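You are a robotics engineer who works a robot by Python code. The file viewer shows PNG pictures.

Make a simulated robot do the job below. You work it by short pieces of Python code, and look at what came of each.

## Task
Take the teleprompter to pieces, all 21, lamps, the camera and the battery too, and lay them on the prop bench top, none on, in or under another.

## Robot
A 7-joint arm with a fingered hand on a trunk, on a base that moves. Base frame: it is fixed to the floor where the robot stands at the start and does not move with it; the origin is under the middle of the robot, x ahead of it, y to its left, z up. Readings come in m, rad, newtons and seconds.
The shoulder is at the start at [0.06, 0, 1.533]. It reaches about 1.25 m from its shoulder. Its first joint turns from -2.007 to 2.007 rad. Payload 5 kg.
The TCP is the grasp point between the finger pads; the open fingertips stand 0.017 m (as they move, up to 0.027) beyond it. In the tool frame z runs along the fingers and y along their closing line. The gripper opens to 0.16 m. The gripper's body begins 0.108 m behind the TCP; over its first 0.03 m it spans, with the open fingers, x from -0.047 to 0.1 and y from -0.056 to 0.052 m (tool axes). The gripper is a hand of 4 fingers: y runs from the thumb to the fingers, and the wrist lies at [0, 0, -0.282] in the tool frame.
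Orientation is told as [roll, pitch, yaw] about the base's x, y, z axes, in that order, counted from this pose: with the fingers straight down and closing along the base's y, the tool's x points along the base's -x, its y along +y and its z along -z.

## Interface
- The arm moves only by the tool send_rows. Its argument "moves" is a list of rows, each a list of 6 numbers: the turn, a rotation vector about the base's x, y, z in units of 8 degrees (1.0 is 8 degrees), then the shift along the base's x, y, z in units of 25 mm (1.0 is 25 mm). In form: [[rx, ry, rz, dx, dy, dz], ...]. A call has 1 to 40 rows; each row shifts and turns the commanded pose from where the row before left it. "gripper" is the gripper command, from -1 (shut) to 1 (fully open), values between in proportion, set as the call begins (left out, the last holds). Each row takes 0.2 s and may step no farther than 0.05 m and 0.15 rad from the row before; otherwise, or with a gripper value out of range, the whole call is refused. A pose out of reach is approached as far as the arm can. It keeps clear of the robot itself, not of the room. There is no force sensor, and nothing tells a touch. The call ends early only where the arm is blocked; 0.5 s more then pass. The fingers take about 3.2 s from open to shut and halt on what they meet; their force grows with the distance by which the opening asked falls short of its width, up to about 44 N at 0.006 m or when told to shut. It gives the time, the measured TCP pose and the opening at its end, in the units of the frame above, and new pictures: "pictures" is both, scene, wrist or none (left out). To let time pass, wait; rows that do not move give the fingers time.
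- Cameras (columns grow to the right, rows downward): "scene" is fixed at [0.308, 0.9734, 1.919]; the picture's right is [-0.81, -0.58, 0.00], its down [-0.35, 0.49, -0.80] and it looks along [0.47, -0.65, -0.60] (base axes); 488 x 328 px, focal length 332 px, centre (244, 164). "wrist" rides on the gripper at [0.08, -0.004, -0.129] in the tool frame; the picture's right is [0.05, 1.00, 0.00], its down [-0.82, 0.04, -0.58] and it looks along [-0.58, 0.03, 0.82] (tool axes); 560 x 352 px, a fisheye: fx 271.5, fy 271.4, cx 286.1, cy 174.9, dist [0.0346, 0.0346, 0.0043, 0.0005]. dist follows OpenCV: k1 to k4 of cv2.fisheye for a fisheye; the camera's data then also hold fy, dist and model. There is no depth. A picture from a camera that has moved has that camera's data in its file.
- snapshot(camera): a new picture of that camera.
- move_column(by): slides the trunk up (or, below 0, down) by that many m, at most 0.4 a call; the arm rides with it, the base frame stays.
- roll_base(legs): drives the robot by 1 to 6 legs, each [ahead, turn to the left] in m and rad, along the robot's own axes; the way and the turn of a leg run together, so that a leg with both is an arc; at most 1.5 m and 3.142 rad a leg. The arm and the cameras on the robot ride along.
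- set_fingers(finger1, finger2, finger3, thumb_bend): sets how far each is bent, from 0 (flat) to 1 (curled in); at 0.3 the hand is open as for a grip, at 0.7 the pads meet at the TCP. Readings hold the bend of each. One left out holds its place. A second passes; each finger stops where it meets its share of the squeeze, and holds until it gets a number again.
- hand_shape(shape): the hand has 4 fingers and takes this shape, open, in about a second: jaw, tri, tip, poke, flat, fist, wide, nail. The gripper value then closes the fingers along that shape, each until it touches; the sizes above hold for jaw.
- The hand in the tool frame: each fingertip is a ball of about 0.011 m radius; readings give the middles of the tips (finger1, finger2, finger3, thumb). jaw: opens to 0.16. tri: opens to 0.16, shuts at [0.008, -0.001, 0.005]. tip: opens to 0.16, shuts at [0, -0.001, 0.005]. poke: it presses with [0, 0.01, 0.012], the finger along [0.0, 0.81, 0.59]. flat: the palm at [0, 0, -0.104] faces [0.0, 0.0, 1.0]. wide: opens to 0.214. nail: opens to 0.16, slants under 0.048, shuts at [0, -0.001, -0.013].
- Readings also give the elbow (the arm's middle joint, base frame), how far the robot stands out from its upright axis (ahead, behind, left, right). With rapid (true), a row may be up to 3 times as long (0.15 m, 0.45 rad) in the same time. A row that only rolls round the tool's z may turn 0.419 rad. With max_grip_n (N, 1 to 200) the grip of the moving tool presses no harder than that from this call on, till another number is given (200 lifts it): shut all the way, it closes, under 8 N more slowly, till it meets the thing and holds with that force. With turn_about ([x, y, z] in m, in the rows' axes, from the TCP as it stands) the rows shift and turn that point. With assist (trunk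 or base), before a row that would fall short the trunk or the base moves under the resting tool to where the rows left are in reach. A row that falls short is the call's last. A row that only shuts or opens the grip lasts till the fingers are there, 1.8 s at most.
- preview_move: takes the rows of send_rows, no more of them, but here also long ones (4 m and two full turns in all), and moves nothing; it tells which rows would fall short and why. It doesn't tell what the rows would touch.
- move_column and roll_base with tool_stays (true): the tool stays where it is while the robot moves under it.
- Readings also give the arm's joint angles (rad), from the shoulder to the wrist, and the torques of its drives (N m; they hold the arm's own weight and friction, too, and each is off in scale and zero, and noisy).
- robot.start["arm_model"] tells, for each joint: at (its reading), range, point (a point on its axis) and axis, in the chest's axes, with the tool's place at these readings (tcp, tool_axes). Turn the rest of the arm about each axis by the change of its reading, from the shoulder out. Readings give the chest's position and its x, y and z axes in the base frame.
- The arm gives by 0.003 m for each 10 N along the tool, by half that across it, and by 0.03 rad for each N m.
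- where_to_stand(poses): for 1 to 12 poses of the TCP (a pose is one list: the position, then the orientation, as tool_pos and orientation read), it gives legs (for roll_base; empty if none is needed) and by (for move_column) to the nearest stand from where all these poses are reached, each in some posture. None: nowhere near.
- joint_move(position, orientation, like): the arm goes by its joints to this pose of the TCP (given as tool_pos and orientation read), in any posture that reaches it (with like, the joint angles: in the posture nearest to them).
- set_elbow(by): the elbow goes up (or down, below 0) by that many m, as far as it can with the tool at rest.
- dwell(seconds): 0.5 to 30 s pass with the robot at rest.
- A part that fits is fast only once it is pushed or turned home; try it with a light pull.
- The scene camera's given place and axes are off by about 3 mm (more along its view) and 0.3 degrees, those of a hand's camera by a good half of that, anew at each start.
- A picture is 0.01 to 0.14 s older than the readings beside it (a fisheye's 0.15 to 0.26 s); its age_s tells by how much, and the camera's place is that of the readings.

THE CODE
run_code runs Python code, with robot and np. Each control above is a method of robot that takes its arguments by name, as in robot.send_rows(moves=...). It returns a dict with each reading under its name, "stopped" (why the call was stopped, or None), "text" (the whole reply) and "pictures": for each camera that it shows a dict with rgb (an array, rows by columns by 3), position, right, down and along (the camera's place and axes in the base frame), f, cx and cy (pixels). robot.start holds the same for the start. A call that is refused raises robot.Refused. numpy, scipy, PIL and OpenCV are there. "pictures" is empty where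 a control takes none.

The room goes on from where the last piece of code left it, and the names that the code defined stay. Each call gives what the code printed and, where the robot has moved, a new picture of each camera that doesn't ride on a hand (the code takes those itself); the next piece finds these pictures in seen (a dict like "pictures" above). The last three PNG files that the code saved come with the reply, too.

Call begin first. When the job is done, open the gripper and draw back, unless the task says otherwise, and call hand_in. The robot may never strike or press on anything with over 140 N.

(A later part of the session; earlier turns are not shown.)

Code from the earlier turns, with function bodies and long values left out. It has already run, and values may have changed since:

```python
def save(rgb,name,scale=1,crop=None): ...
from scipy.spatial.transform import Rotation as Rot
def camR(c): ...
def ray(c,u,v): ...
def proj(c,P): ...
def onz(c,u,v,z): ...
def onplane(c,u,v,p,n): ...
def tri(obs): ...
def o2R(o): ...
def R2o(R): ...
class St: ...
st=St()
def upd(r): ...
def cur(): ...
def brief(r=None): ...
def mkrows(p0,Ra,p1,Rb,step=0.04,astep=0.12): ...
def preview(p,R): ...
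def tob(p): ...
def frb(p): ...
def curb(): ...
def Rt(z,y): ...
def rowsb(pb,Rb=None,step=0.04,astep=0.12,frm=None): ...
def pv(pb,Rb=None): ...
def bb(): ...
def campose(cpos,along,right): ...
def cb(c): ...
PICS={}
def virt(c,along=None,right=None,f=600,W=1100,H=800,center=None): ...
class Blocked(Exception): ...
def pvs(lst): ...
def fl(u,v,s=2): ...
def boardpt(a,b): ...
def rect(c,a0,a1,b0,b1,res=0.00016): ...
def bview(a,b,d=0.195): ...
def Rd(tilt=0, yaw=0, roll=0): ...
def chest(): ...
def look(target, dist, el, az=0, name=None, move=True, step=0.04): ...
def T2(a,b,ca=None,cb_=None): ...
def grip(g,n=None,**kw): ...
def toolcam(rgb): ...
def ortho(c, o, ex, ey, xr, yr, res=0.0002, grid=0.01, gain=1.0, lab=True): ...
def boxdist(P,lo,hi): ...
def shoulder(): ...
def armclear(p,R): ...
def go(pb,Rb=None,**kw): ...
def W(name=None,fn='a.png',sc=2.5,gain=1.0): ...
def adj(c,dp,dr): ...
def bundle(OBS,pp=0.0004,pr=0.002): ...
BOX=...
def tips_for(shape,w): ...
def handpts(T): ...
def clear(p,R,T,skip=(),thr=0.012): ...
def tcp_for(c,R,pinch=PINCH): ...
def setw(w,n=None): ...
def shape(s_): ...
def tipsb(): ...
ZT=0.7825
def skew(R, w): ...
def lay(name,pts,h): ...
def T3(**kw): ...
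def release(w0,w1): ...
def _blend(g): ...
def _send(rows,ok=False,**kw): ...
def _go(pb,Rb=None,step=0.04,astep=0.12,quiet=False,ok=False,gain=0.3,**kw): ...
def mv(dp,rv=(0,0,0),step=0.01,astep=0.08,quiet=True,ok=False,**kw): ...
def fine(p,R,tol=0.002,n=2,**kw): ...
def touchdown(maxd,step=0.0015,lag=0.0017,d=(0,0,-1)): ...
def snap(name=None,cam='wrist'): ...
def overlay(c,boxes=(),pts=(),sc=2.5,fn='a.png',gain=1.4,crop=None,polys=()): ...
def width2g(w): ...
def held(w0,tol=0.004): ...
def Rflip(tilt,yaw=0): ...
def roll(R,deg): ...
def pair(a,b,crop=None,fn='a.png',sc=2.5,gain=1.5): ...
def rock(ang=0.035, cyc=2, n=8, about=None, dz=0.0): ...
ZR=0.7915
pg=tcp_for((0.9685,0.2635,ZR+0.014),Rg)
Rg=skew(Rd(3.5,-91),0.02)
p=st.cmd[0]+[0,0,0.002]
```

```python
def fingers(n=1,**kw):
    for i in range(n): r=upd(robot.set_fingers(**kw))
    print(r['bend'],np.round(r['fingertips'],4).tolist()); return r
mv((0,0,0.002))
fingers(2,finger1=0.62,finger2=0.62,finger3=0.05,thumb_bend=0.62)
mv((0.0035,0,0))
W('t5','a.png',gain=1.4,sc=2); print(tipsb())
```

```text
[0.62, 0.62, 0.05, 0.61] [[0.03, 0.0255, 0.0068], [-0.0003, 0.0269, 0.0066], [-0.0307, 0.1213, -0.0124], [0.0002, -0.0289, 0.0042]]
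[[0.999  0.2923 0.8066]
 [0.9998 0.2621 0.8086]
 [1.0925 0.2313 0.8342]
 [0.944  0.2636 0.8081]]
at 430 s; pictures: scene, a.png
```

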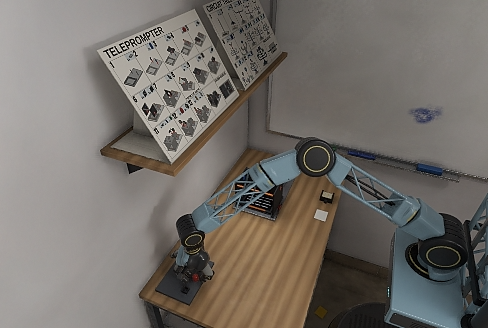

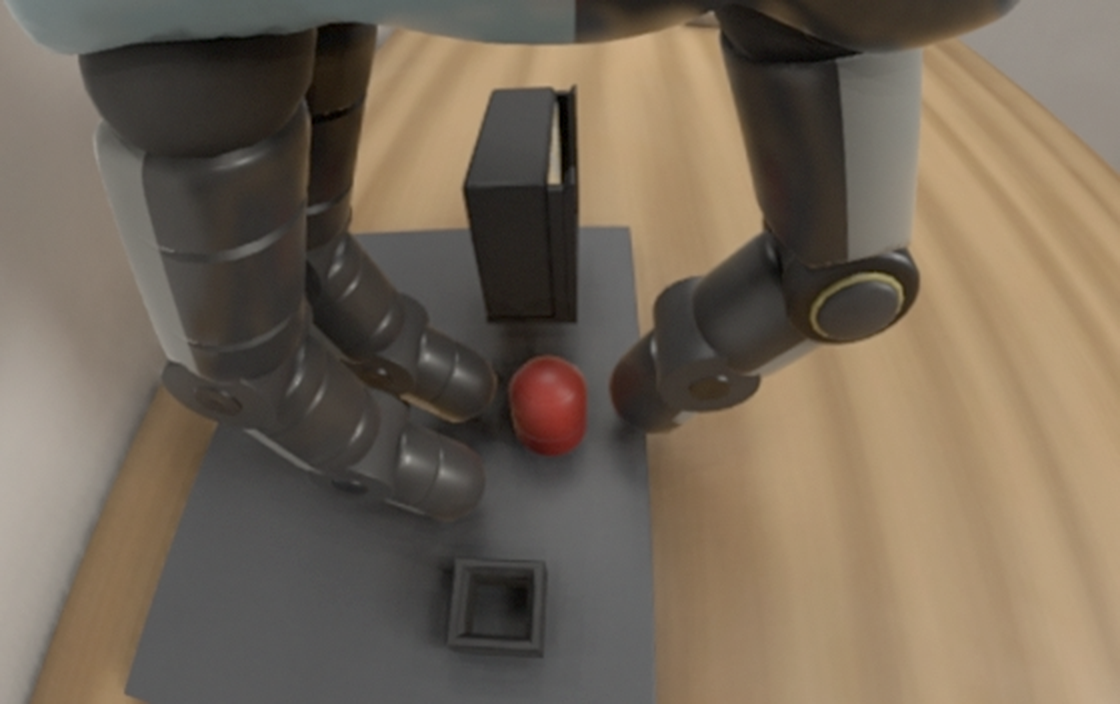

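```python
c=PICS['t5']
overlay(c,[],tipsb(),sc=8,fn='a.png',crop=(480,400,900,660))
print('dome',[onz(c,*fl(548,394),z) for z in (0.807,0.809,0.811)])
print('base front',[onz(c,*fl(549,456),z) for z in (0.7915,0.7935)])
print('sock top near-left corner',[onz(c,*fl(454,560),z) for z in (0.8035,0.8055)])
```

```text
dome [array([0.9734, 0.2645, 0.807 ]), array([0.9732, 0.2658, 0.809 ]), array([0.9731, 0.2672, 0.811 ])]
base front [array([0.9735, 0.2763, 0.7915]), array([0.9734, 0.2774, 0.7935])]
sock top near-left corner [array([0.9955, 0.3132, 0.8035]), array([0.995 , 0.3138, 0.8055])]
at 430 s; pictures: a.png
```

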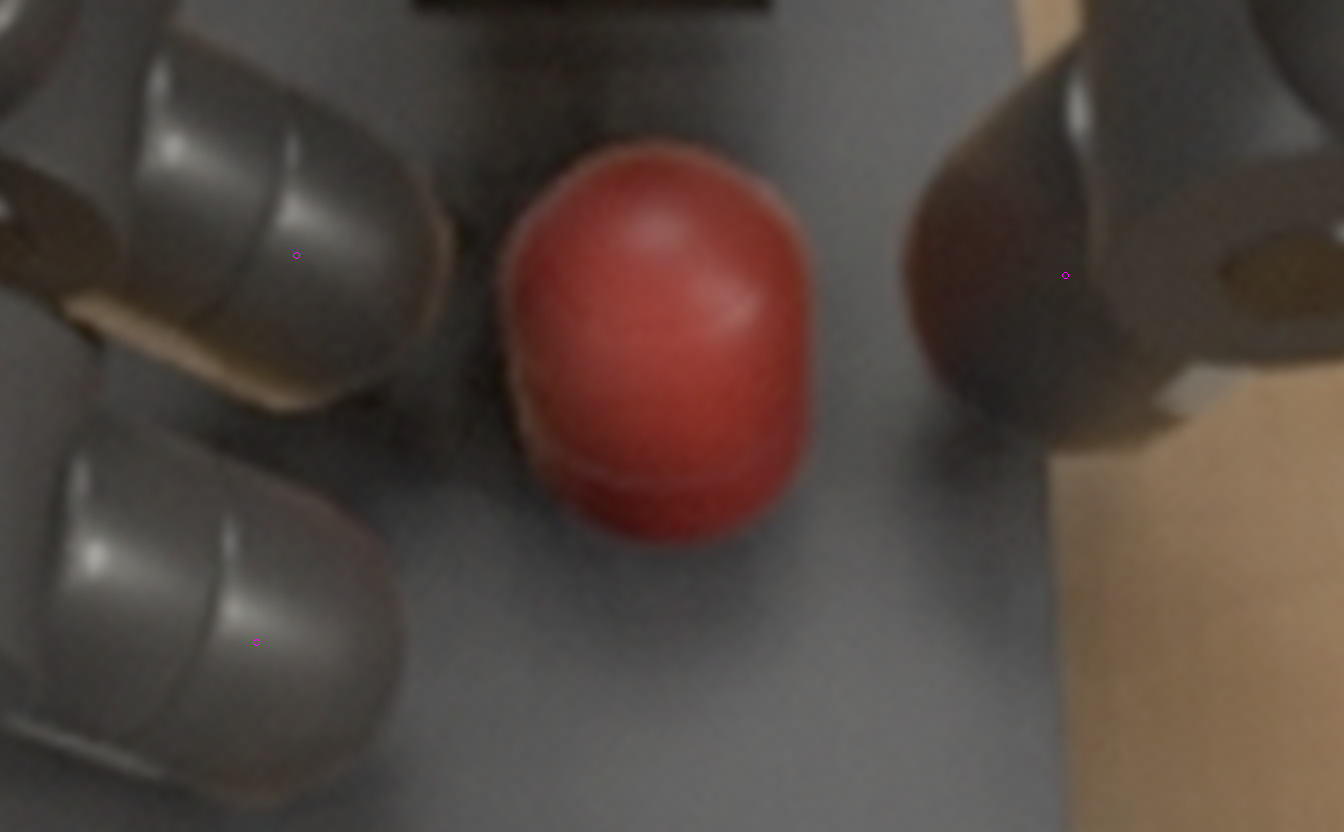

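```python
mv((0.001,0.0028,-0.0015))
fingers(2,finger2=0.78,thumb_bend=0.78); print(tipsb()); snap('t6')
def pivot(about,rv,extra=(0,0,0),n=6):
    p0,R0_=st.cmd; rows=[]; frm=(p0,R0_)
    for i in range(1,n+1):
        Q=Rot.from_rotvec(np.array(rv)*i/n).as_matrix(); p=about+Q@(p0-about)+np.array(extra)*min(1,2*i/n); R=Q@R0_
        rows+=rowsb(p,R,frm=frm); frm=(p,R)
    return _send(rows)
f1=tipsb()[0]
pivot(f1,(-np.radians(13),0,0),(0,0,-0.003),n=10)
print(st.r['bend'],tipsb()); snap('t7')
pair('t6','t7',(300,200,1100,880),sc=2.2)
```

```text
[0.62, 0.6, 0.05, 0.7] [[0.0301, 0.0276, 0.0062], [0.0001, 0.0293, 0.0081], [-0.0307, 0.1213, -0.0124], [0.0005, -0.0099, 0.003]]
[[1.0004 0.2967 0.8046]
 [1.0016 0.2666 0.8046]
 [1.0916 0.2356 0.8322]
 [0.9621 0.268  0.8074]]
[0.62, 0.6, 0.05, 0.7] [[1.0006 0.2968 0.8051]
 [1.0038 0.2684 0.8108]
 [1.0933 0.2438 0.8444]
 [0.9644 0.2694 0.8152]]
at 436 s; pictures: scene, a.png
```

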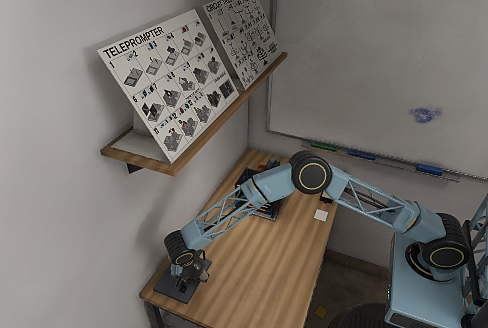

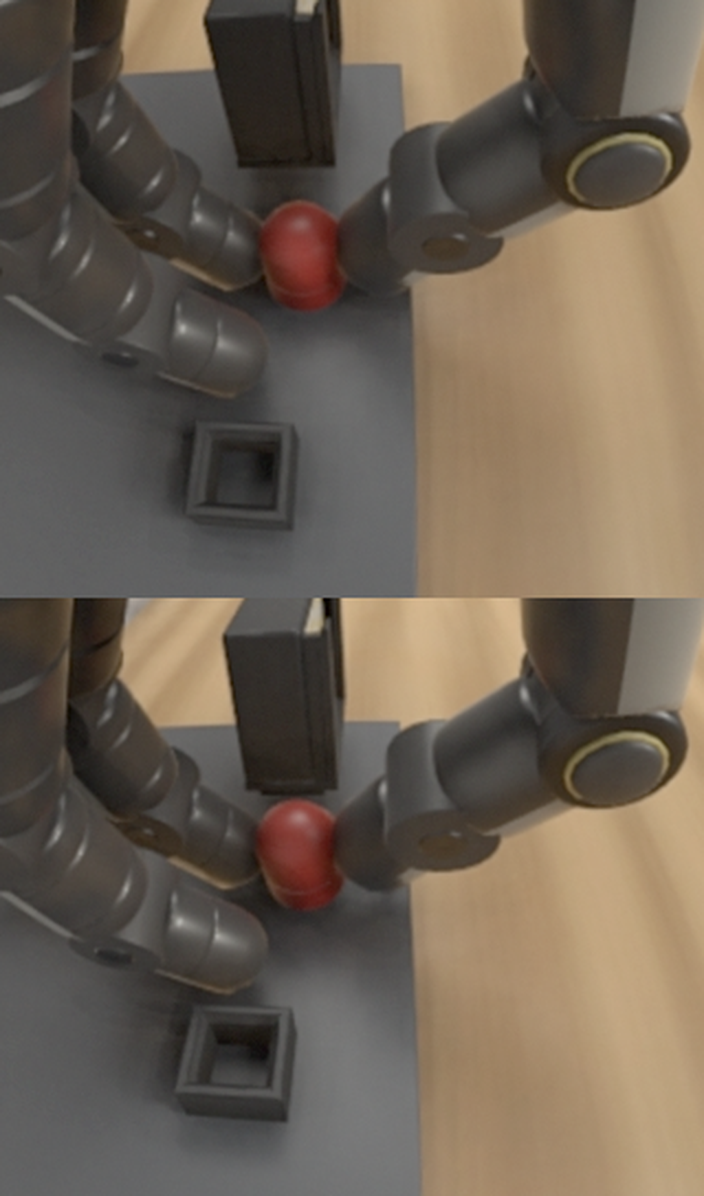

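```python
mv((0,0,0.011),step=0.003); snap('t8'); print(st.r['bend'],tipsb())
for n in ('t6','t7','t8'):
    overlay(PICS[n],[((0.9485,0.168,0.78),(1.096,0.363,0.7925))],fn=n+'.png',sc=2)
```

```text
[0.62, 0.6, 0.05, 0.7] [[1.001  0.2961 0.8116]
 [1.0035 0.2681 0.8192]
 [1.0932 0.2435 0.8524]
 [0.9641 0.2692 0.8238]]
at 438 s; pictures: scene, t6.png, t7.png, t8.png
```

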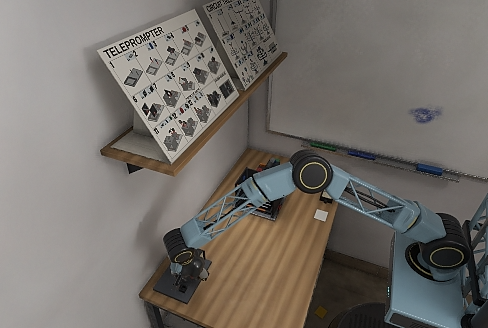

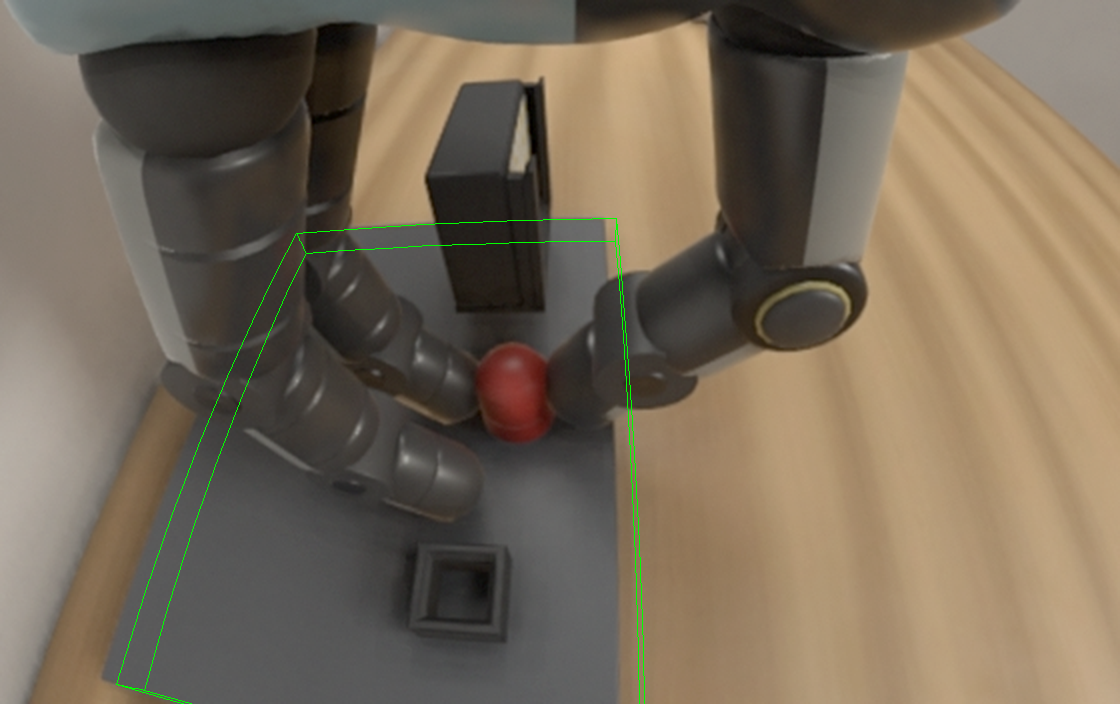

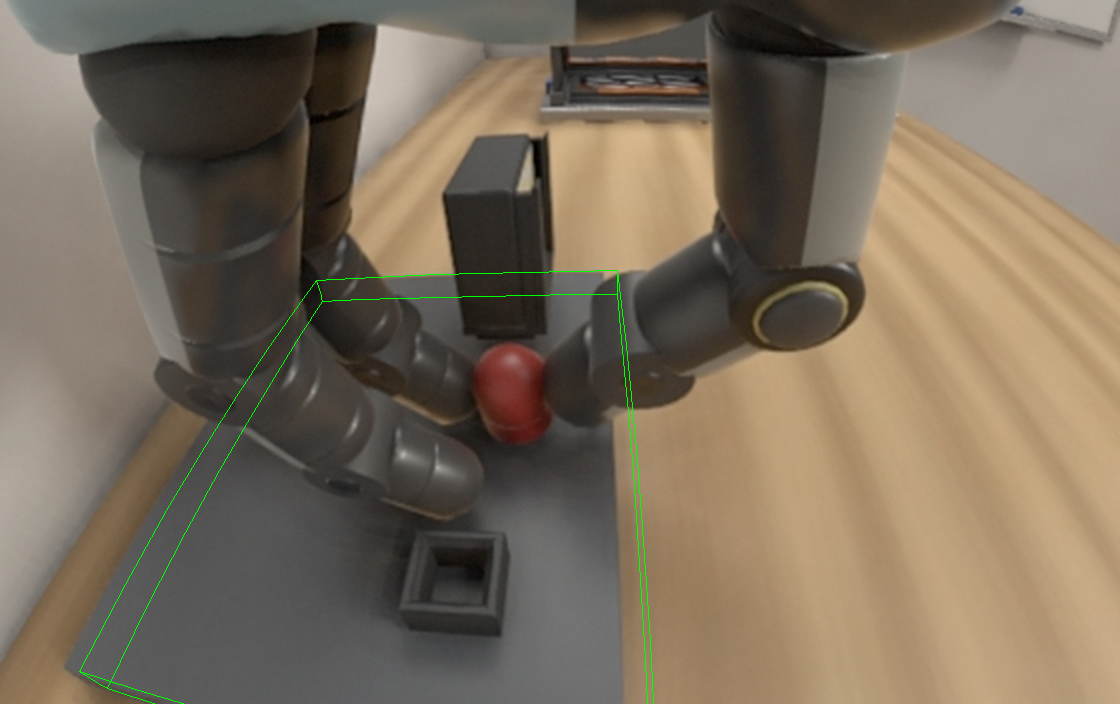

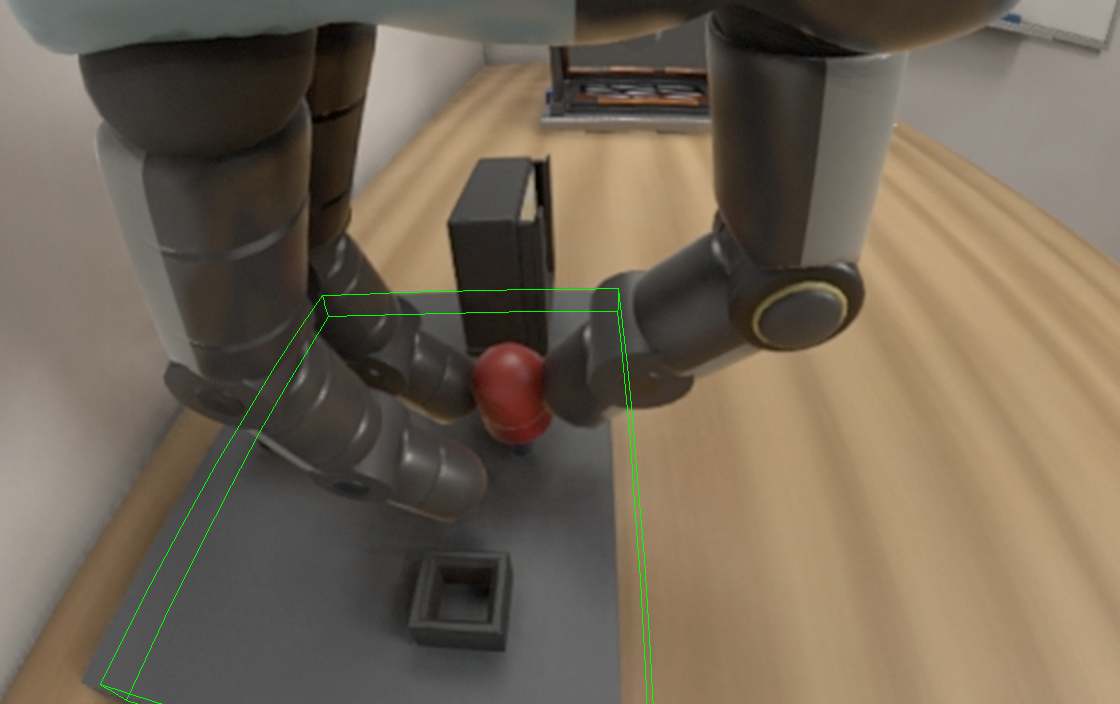

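```python
mv((0,0.003,0.02),step=0.006); mv((0,0.01,0.06),step=0.015)
del BOX['tally']
def tipgap(): 
    T=np.array(st.r['fingertips']); return float(T[1,1]-T[3,1])
g0=tipgap(); print(g0)
Rp=Rot.from_euler('y',-2,degrees=True).as_matrix()@skew(Rd(3,-90),0.02)
pin=np.array([0,0.0097,0.0055]); pp=tcp_for((0.60,-0.51,ZT+0.0125),Rp,pin)
for p,R in [((0.7,0.1,0.93),Rp),((0.62,-0.2,0.92),Rp),(pp+[0,0,0.09],Rp)]:
    go(p,R,step=0.035); print(tipgap())
go(pp+[0,0,0.008],Rp,step=0.015); print(tipsb()); W('t9','a.png',sc=2,gain=1.3)
```

```text
0.039
t 443.2 P [0.7    0.1003 0.93  ] z [ 0.097 -0.044 -0.994] y [ 0.995 -0.001  0.097] w 0.0315 stop None q [ 0.39  0.35  0.72  2.22 -0.52  0.64  0.72] elb [ 0.39 -0.05  1.54]
0.039
t 445.5 P [ 0.6194 -0.1991  0.9204] z [ 0.091 -0.051 -0.995] y [0.996 0.001 0.091] w 0.0313 stop None q [ 0.62  0.22  0.21  2.35 -0.12  0.48 -0.31] elb [ 0.32 -0.09  1.56]
0.039
t 447.7 P [ 0.5892 -0.5087  0.8893] z [ 0.091 -0.051 -0.995] y [0.996 0.001 0.091] w 0.0313 stop None q [ 0.61  0.55 -0.41  1.93  0.43  0.65 -1.28] elb [ 0.43 -0.19  1.49]
0.039
t 449.3 P [ 0.5882 -0.5092  0.8089] z [ 0.091 -0.056 -0.994] y [ 0.996 -0.     0.091] w 0.0313 stop None q [ 0.61  0.68 -0.4   1.95  0.59  0.52 -1.43] elb [ 0.47 -0.22  1.45]
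[[ 0.6156 -0.4801  0.803 ]
 [ 0.6185 -0.5091  0.8041]
 [ 0.7077 -0.5392  0.834 ]
 [ 0.579  -0.5097  0.8075]]
at 450 s; pictures: scene, a.png
```

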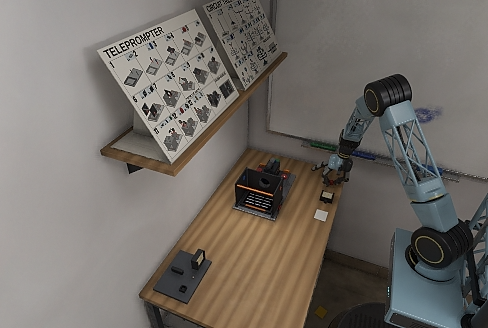

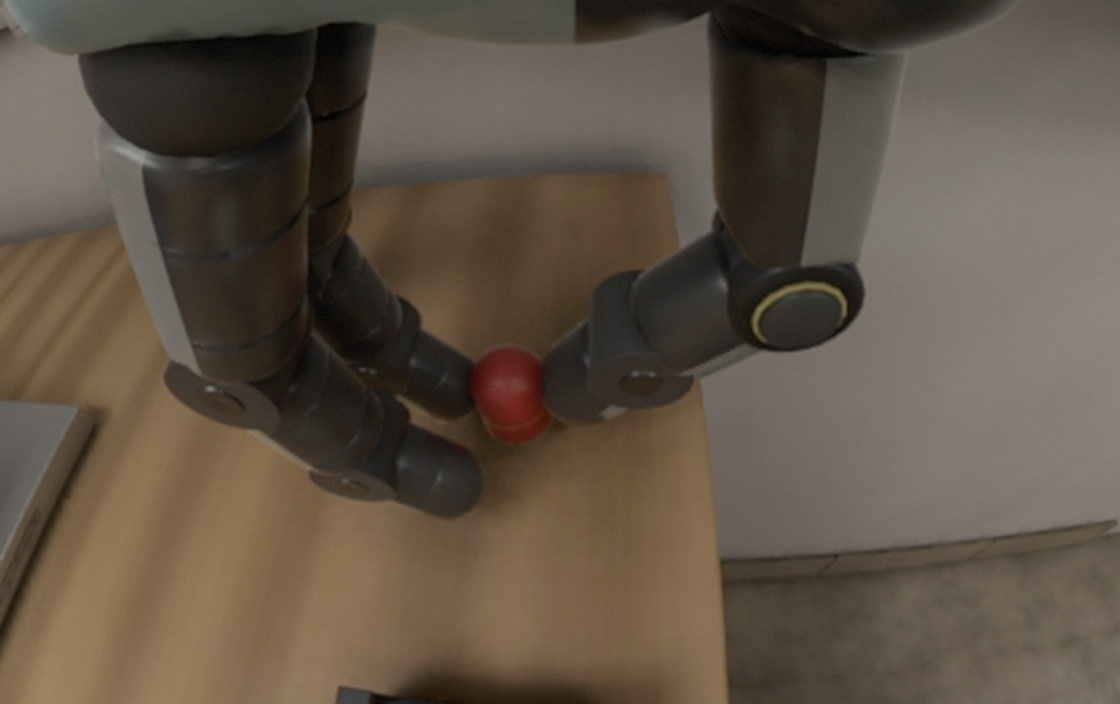

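```python
touchdown(0.014); mv((0,0,0.0012)); print(tipsb())
fingers(finger2=0.595,thumb_bend=0.685); fingers(finger2=0.58,thumb_bend=0.66); fingers(finger2=0.55,thumb_bend=0.6)
mv((0,0,0.06),step=0.01); c=W('t10','a.png',sc=2,gain=1.3)
```

```text
touchdown 0.012 [0.0, 1.2, 0.0, -0.3, 0.1, 0.4, 1.5, 1.9] P [ 0.59   -0.5093  0.7979]
[[ 0.6175 -0.4796  0.7934]
 [ 0.6203 -0.5092  0.7934]
 [ 0.7095 -0.5391  0.8237]
 [ 0.5819 -0.5088  0.7964]]
[0.62, 0.59, 0.05, 0.68] [[0.0302, 0.0258, 0.0057], [-0.0001, 0.0324, 0.0057], [-0.0307, 0.1213, -0.0124], [-0.0005, -0.0165, 0.004]]
[0.62, 0.57, 0.05, 0.69] [[0.0302, 0.0258, 0.0057], [0.0003, 0.0359, 0.0065], [-0.0307, 0.1213, -0.0124], [-0.0005, -0.0165, 0.0068]]
[0.62, 0.55, 0.05, 0.56] [[0.0302, 0.0258, 0.0057], [0.0011, 0.0396, 0.0054], [-0.0307, 0.1213, -0.0124], [-0.0002, -0.0428, 0.0059]]
at 460 s; pictures: scene, a.png
```

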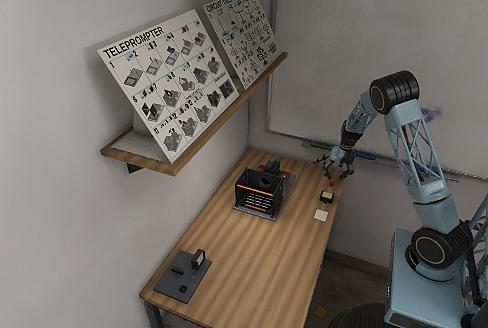

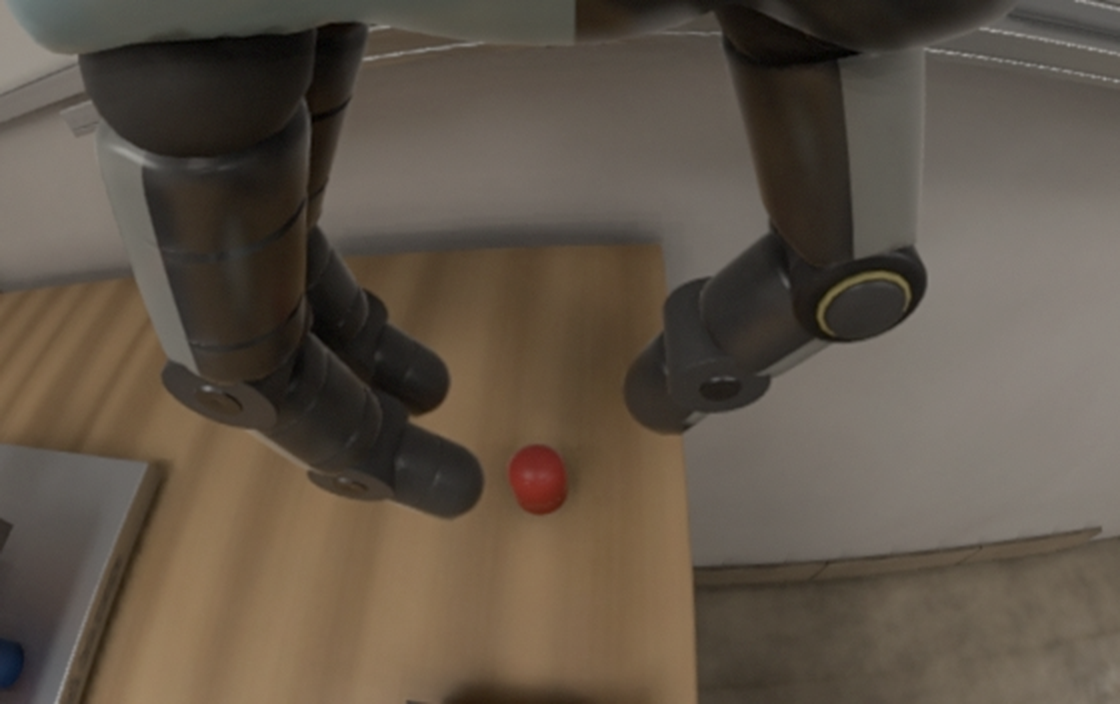

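```python
c=PICS['t10']; q=onz(c,*fl(538,474),ZT+0.016); BOX['tally_']=((q[0]-0.011,q[1]-0.011,ZT),(q[0]+0.011,q[1]+0.011,ZT+0.027)); print(q)
go((0.63,-0.3,0.95),Rd(0,-80)); shape('tip')
go((0.72,0.05,0.97),Rd(0,-30)); setw(0.08)
go((0.90,0.16,0.92),Rd(5,0)); W('n0','a.png',gain=1.3)
go((0.95,0.25,0.92),Rd(0,0,-10)); W('n1','b.png',gain=1.3)
```

```text
[ 0.5977 -0.5087  0.7985]
t 462.0 P [ 0.6299 -0.2981  0.9504] z [ 0.001  0.002 -1.   ] y [0.985 0.174 0.001] w 0.0516 stop None q [ 0.11  0.34 -0.56  2.13  0.26  0.75 -1.02] elb [ 0.39 -0.05  1.54]
t 465.6 P [0.7206 0.0519 0.9701] z [-0.001 -0.    -1.   ] y [ 0.499  0.867 -0.001] w 0.1597 stop None q [-0.34  0.28 -0.27  2.1   0.11  0.78 -1.04] elb [0.37 0.04 1.55]
t 470.1 P [0.9002 0.1595 0.9223] z [ 0.085  0.004 -0.996] y [0.001 1.    0.004] w 0.0804 stop None q [-0.32  0.61 -0.11  1.67  0.07  0.78 -1.39] elb [0.5  0.09 1.46]
t 471.7 P [0.9501 0.2498 0.92  ] z [-0.002 -0.175 -0.985] y [ 0.003  0.985 -0.175] w 0.0804 stop None q [-0.48  0.83 -0.17  1.28 -0.04  1.11 -1.18] elb [0.55 0.17 1.39]
at 472 s; pictures: scene, a.png, b.png
```

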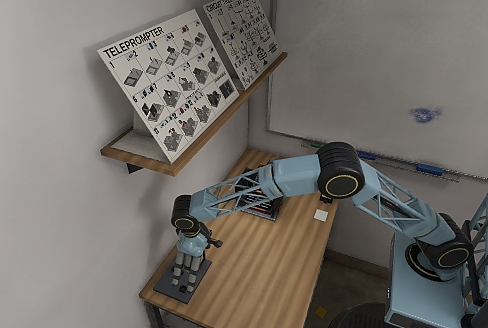

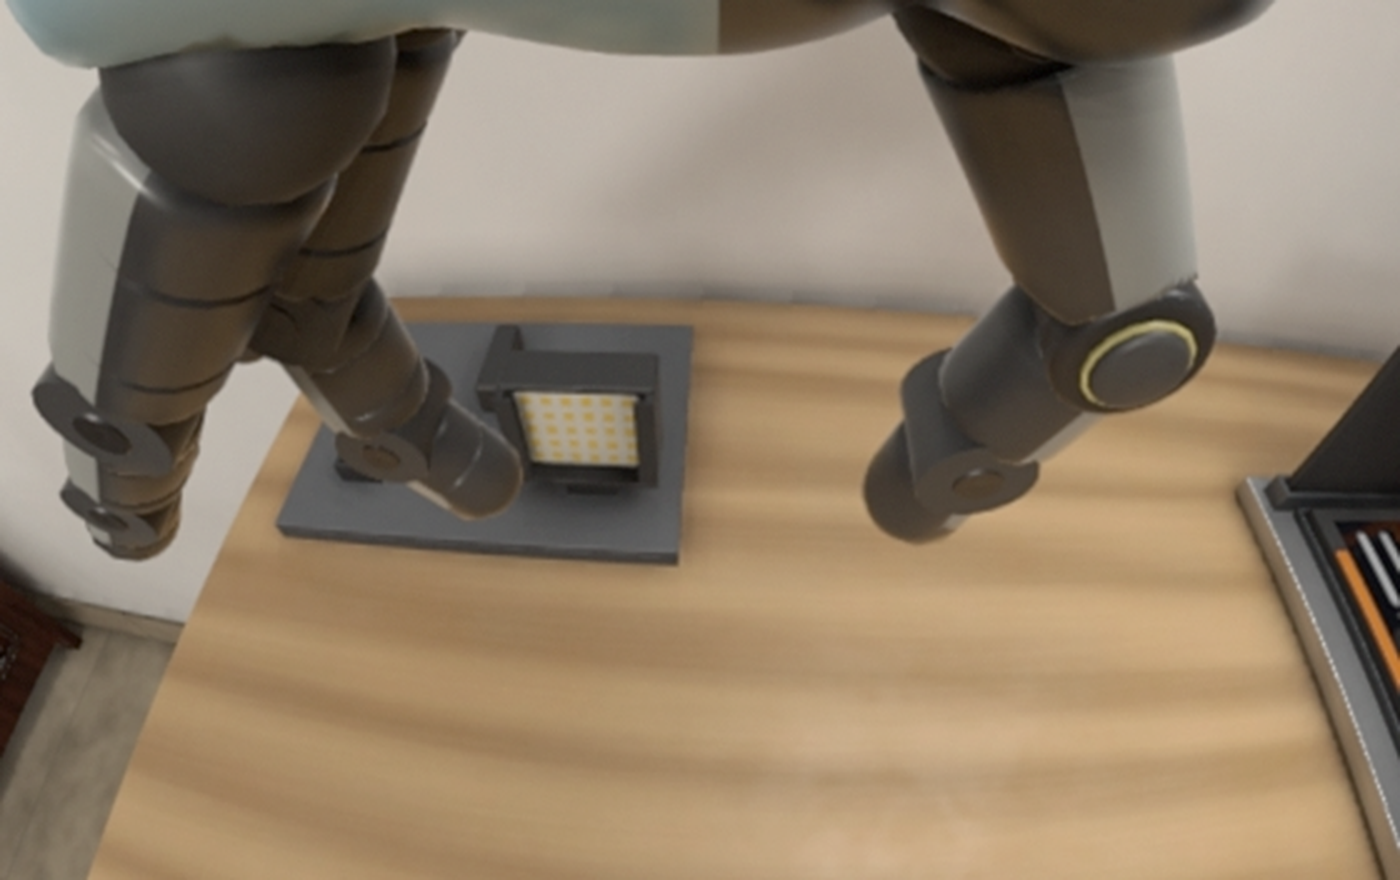

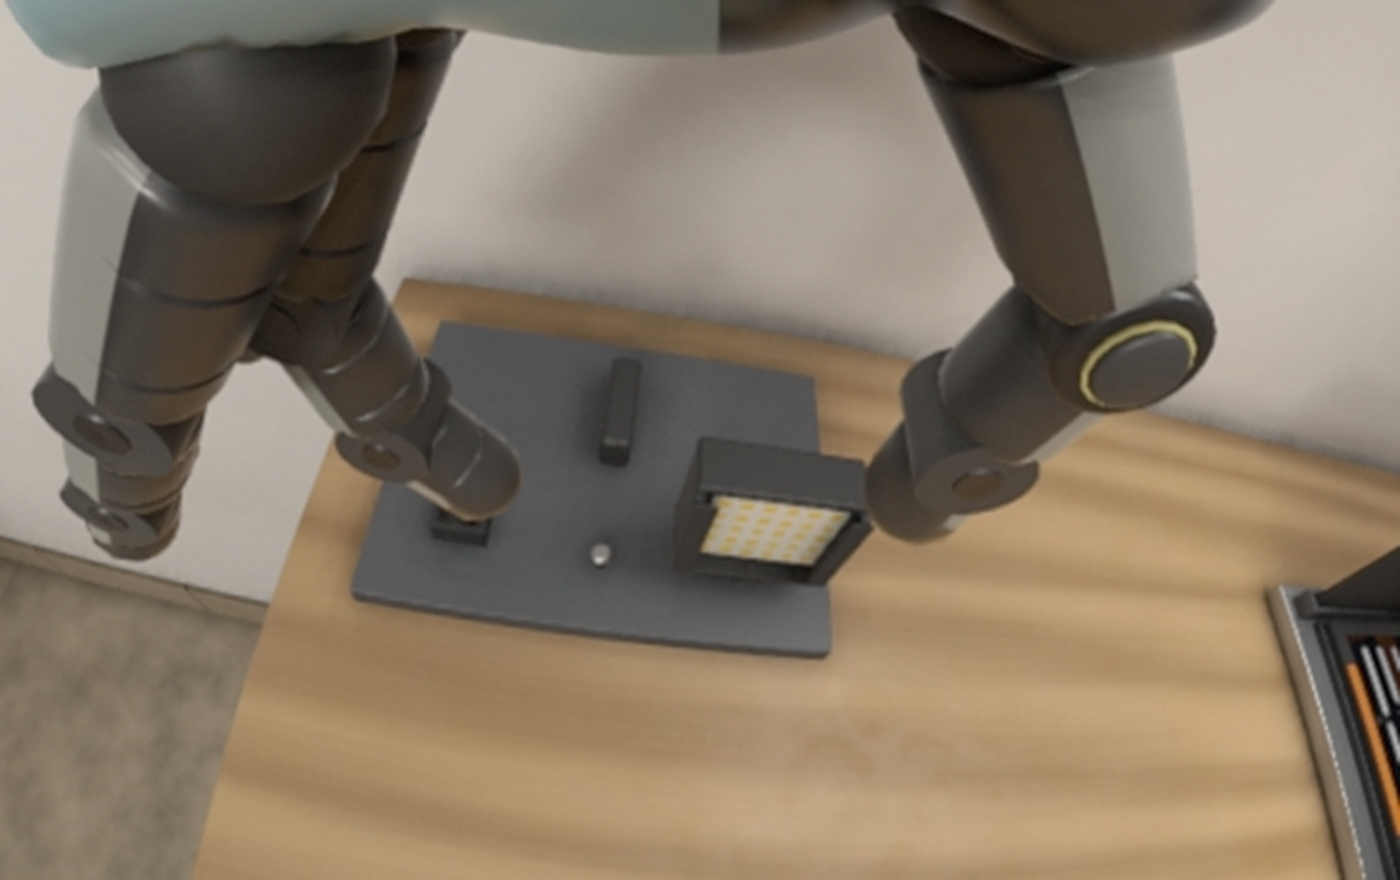

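```python
for n,a,b in [('FR',(679,553),(830,652)),('FL',(276,522),(351,591)),('BR',(694,326),(814,378)),('lamp back R',(658,355),(864,461)),('lamp back L',(512,350),(701,437)),('lamp front bottom R',(657,486),(826,585))]:
    print(n,T3(n0=a,n1=b))
print(onz(PICS['n1'],*fl(600,552,2.5),0.801))
```

```text
FR (array([0.9577, 0.1662, 0.7847]), [0.0006, 0.0006])
FL (array([0.9568, 0.3655, 0.7876]), [0.0, 0.0])
BR (array([1.109 , 0.1658, 0.7855]), [0.0006, 0.0006])
lamp back R (array([1.0071, 0.1767, 0.8556]), [0.0009, 0.0009])
lamp back L (array([1.0078, 0.2379, 0.8553]), [0.0004, 0.0004])
lamp front bottom R (array([0.9775, 0.1762, 0.8076]), [0.0013, 0.0013])
[0.9848 0.267  0.801 ]
at 472 s; pictures: none, as the robot has not moved
```

```python
ZR=0.7925
BOX['roof_']=((0.954,0.167,0.78),(1.103,0.363,ZR)); BOX['lampN']=((0.975,0.177,0.8105),(1.003,0.238,0.861))
BOX['handle']=((1.029,0.260,ZR),(1.081,0.272,ZR+0.021)); BOX['sock']=((0.981,0.312,ZR),(1.006,0.337,ZR+0.012)); BOX['peg']=((0.981,0.263,ZR),(0.988,0.27,ZR+0.01))
Rg=Rd(0,0,-13); pg=tcp_for((0.991,0.2075,ZR+0.035),Rg)
Tg=[[0.03,0.098,0.003],[0,0.039,0.0062],[-0.03,0.098,0.003],[0,-0.041,0.004]]
print(clear(pg,Rg,tips_for('tip',0.076)),clear(pg,Rg,Tg),np.array(Tg)@Rg.T+pg)
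setw(0.076)
go(pg+[0,0,0.07],Rg,step=0.02); go(pg+[0,0,0.015],Rg,step=0.015,quiet=True); fine(pg,Rg,step=0.006)
overlay(snap('n2'),['lampN'],tipsb(),fn='a.png',sc=2)
```

```text
[('peg', 'f2.0', 3.9), ('lampN', 'f2.0', 7.0), ('sock', 'f3.0', 9.8), ('roof_', 'f2.0', 11.8)] [('lampN', 'f2.0', -2.8), ('roof_', 'f1.0', 3.7), ('sock', 'f3.0', 6.0), ('peg', 'f2.0', 11.6)] [[0.961  0.3044 0.8072]
 [0.991  0.2462 0.8173]
 [1.021  0.3044 0.8072]
 [0.991  0.1688 0.8375]]
t 474.7 P [0.991  0.2089 0.9019] z [-0.004 -0.225 -0.974] y [ 0.     0.974 -0.225] w 0.0751 stop None q [-0.44  0.91 -0.2   1.17 -0.06  1.15 -1.23] elb [0.58 0.17 1.35]
t 476.8 P [0.991  0.2098 0.8328] z [ 0.002 -0.226 -0.974] y [ 0.003  0.974 -0.226] w 0.0751 stop None q [-0.44  0.98 -0.19  1.2  -0.06  1.04 -1.21] elb [0.6  0.18 1.33]
at 477 s; pictures: scene, a.png
```

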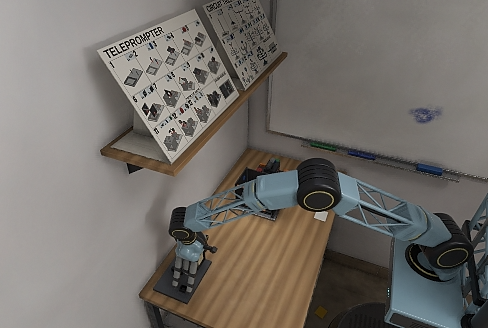

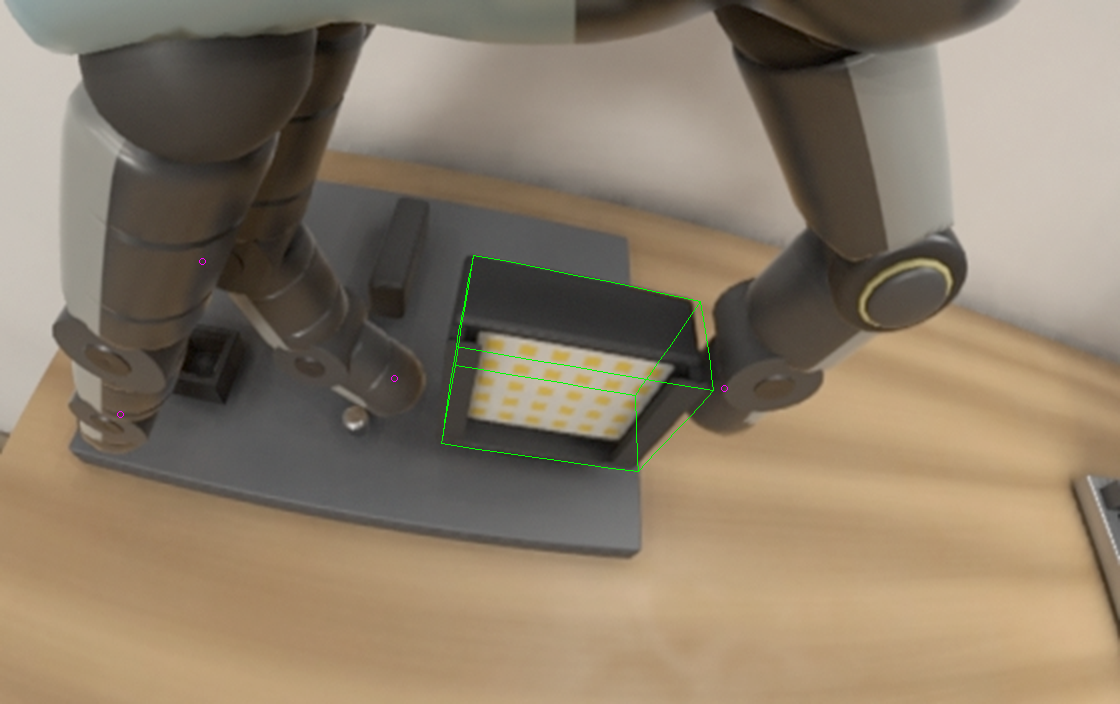

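```python
mv((0.001,0,-0.003))
print(setw(0,18)); T=tipsb(); print(T); snap('n3')
ab=(T[0]+T[2])/2; gap=ab[2]-0.0105-ZR; print(gap)
pivot(ab,(-np.radians(0.0),0,0),(0,0,0),n=1)
overlay(PICS['n3'],['roof_','lampN'],T,fn='a.png',sc=2)
```

```text
0.0588
[[0.9617 0.3046 0.8051]
 [0.9912 0.2464 0.8156]
 [1.0225 0.3083 0.8057]
 [0.9925 0.1686 0.8353]]
0.002386712701585969
at 481 s; pictures: scene, a.png
```

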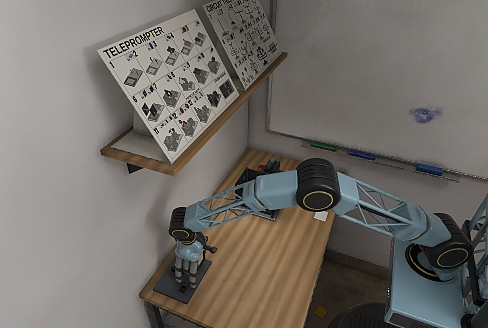

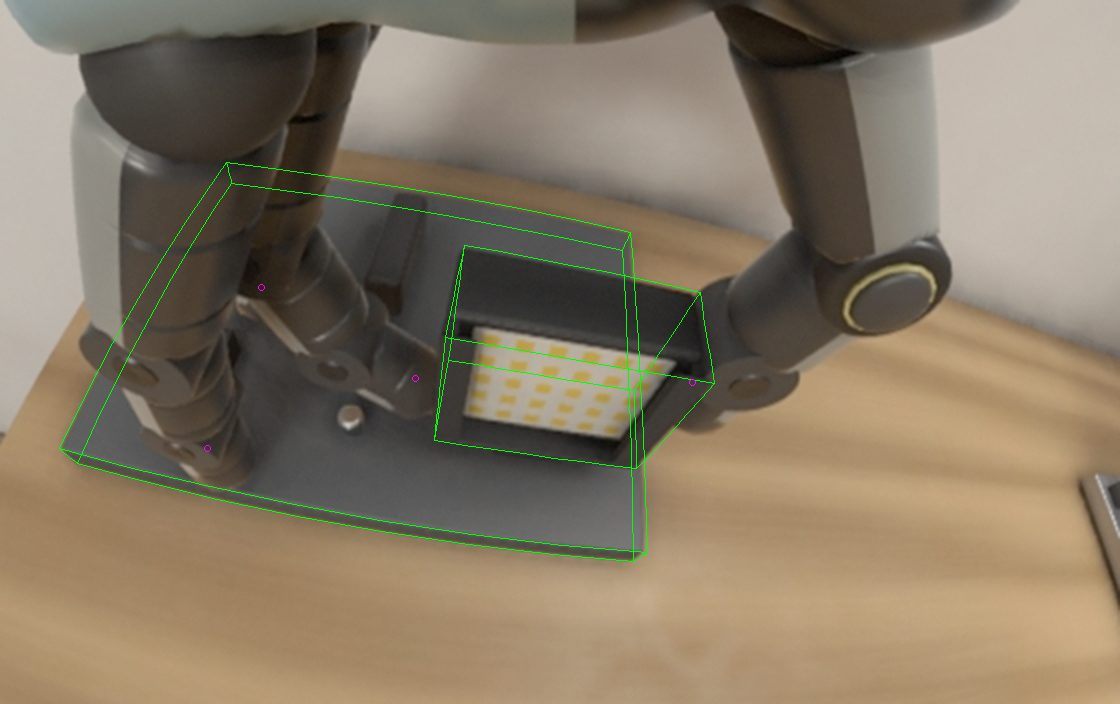

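```python
pivot(ab,(-np.radians(7),0,0),(0,0,-0.0055),n=10)
T=tipsb(); print(T,st.r['gripper_width']); bb(); snap('n4')
overlay(PICS['n4'],['roof_','lampN'],T,fn='a.png',sc=2)
```

```text
[[0.9634 0.3039 0.8063]
 [0.9919 0.2505 0.8213]
 [1.0228 0.3039 0.8064]
 [0.993  0.1732 0.8476]] 0.0591
t 483.2 P [0.9929 0.2146 0.8387] z [-0.003 -0.299 -0.954] y [-0.002  0.954 -0.299] w 0.0591 stop None q [-0.48  1.   -0.23  1.15 -0.11  1.11 -1.17] elb [0.59 0.19 1.32]
at 484 s; pictures: scene, a.png
```

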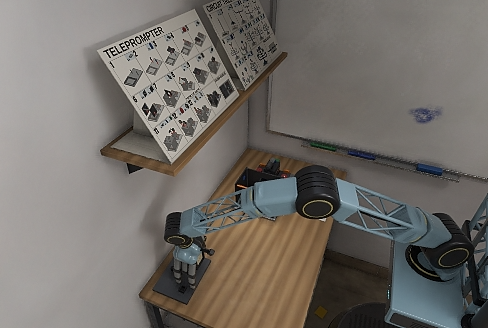

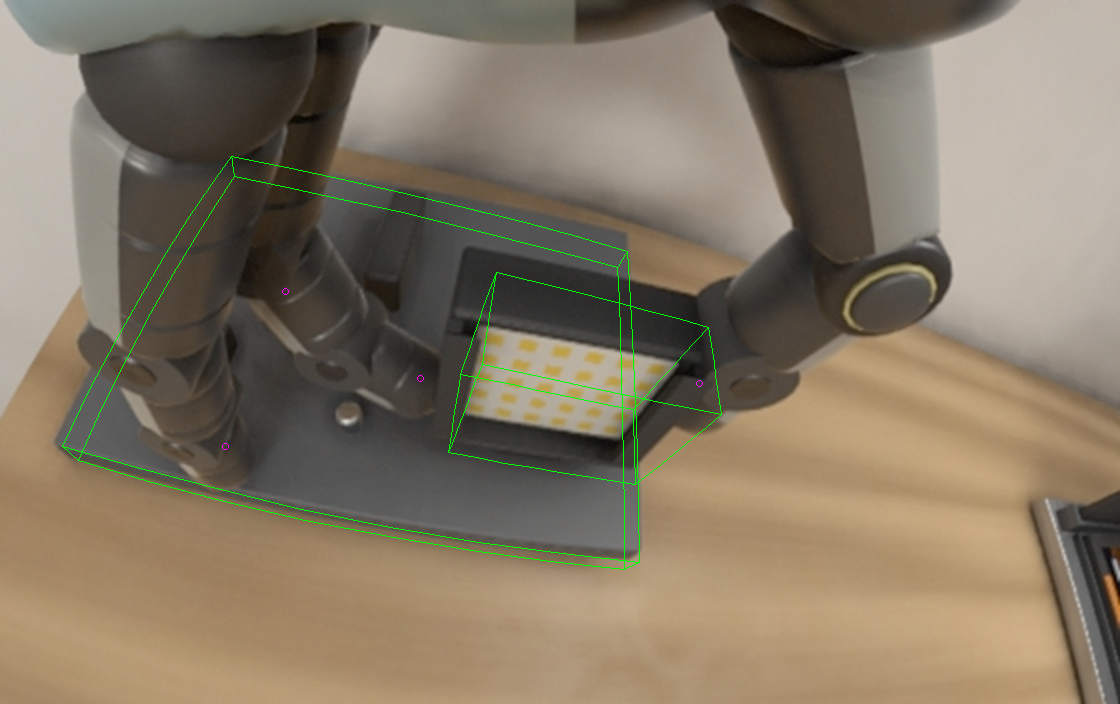

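```python
ims=[]
for i in range(3):
    mv((0,0,-0.002),step=0.001); c=snap('n5%d'%i); p,R=curb()
    print(i,'lag',(p-st.cmd[0]).round(4),'roll',np.degrees(np.arcsin(R[2,1])).round(1),st.r['gripper_width'],np.round(st.r['joint torques'],1),np.round(st.r['fingertips'],4).tolist())
    ims.append(np.rot90(c['rgb'],2)[100:300,20:420])
ims=[np.rot90(PICS['n4']['rgb'],2)[100:300,20:420]]+ims
save(255*(np.vstack([np.hstack(ims[:2]),np.hstack(ims[2:])])/255.)**(1/1.5),'a.png',1.8)
```

```text
0 lag [ 0.0003 -0.0001  0.0033] roll -17.1 0.0591 [-10.3 -47.3  -1.9 -12.   -1.    0.6   0.4] [[0.0293, 0.0949, 0.0043], [0.0009, 0.0394, 0.0059], [-0.0301, 0.0948, 0.004], [0.0, -0.0422, 0.0039]]
1 lag [0.0011 0.0004 0.0046] roll -16.8 0.0591 [-10.  -46.5  -1.1 -12.8  -0.7   0.5   0.4] [[0.0293, 0.0949, 0.0043], [0.0009, 0.0394, 0.0059], [-0.0301, 0.0948, 0.004], [0.0, -0.0422, 0.0039]]
2 lag [ 0.0002 -0.0005  0.0062] roll -16.4 0.0591 [-10.5 -44.5  -1.6 -12.5  -0.9   0.2   0.4] [[0.0293, 0.0949, 0.0043], [0.0009, 0.0394, 0.0059], [-0.0301, 0.0948, 0.004], [0.0, -0.0422, 0.0039]]
at 487 s; pictures: scene, a.png
```

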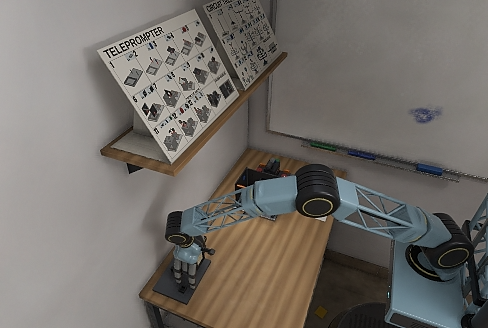

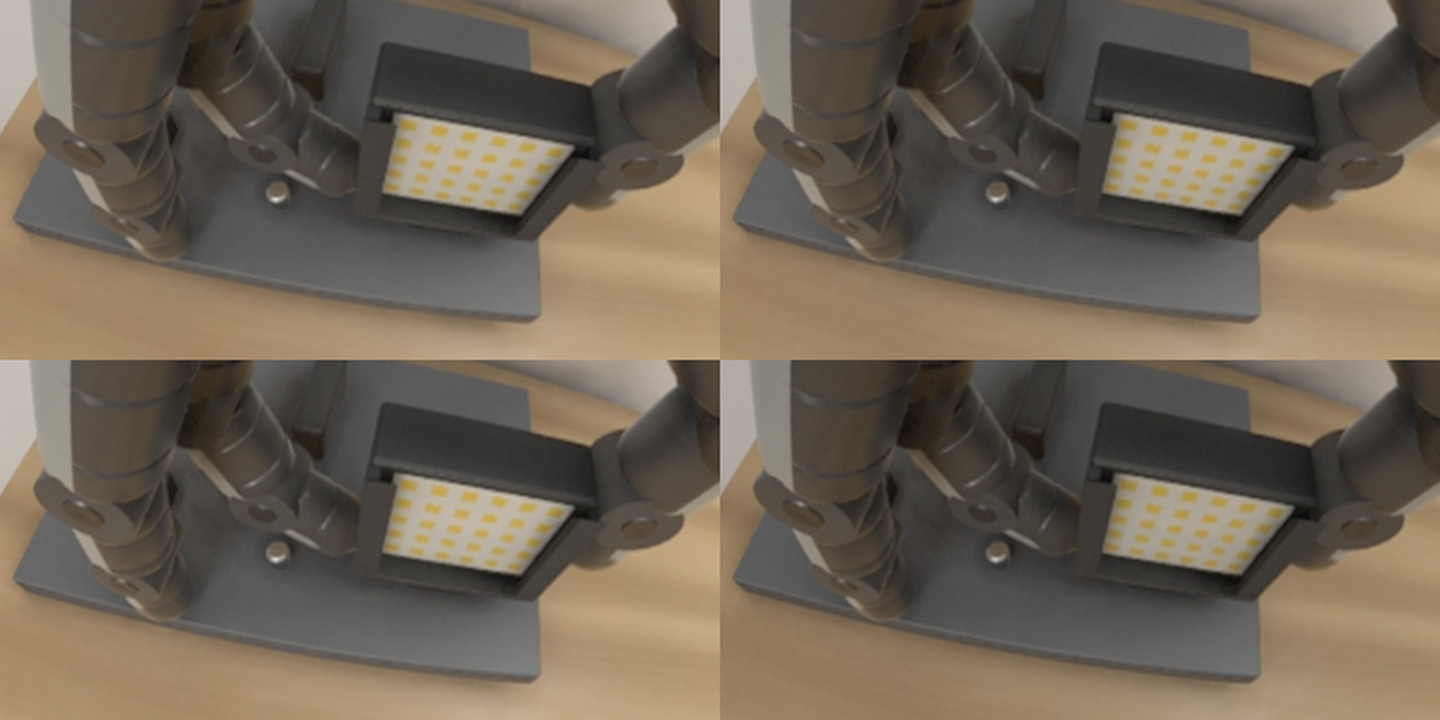

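```python
go(pg+[0.001,0,-0.002],Rg,step=0.002,astep=0.02,gain=0)
mv((0,0,0.003),step=0.002); mv((-0.175,0,0),step=0.012); mv((0,0,-0.003),step=0.002); bb(); print(tipsb())
release(0.057,0.08)
mv((0,0.005,0.075),step=0.015); W('n6','a.png',gain=1.3)
go((0.80,0.17,0.92),Rd(-20,0)); W('n7','b.png',gain=1.3)
```

```text
t 489.2 P [0.9916 0.2102 0.8305] z [-0.001 -0.219 -0.976] y [ 0.001  0.976 -0.219] w 0.0588 stop None q [-0.43  0.98 -0.18  1.2  -0.07  1.05 -1.21] elb [0.6  0.17 1.33]
t 494.0 P [0.8158 0.2088 0.8304] z [-0.002 -0.22  -0.975] y [ 0.002  0.975 -0.22 ] w 0.0587 stop None q [-0.58  0.71 -0.23  1.76 -0.08  0.78 -1.1 ] elb [0.5  0.18 1.43]
[[0.7866 0.3005 0.8054]
 [0.8149 0.2459 0.816 ]
 [0.846  0.3003 0.8056]
 [0.816  0.1681 0.8358]]
t 501.1 P [0.7983 0.1697 0.9204] z [-0.339  0.004 -0.941] y [-0.005  1.     0.006] w 0.0795 stop None q [-0.31  0.66 -0.1   1.62  0.15  1.21 -1.43] elb [0.52 0.09 1.45]
at 502 s; pictures: scene, a.png, b.png
```

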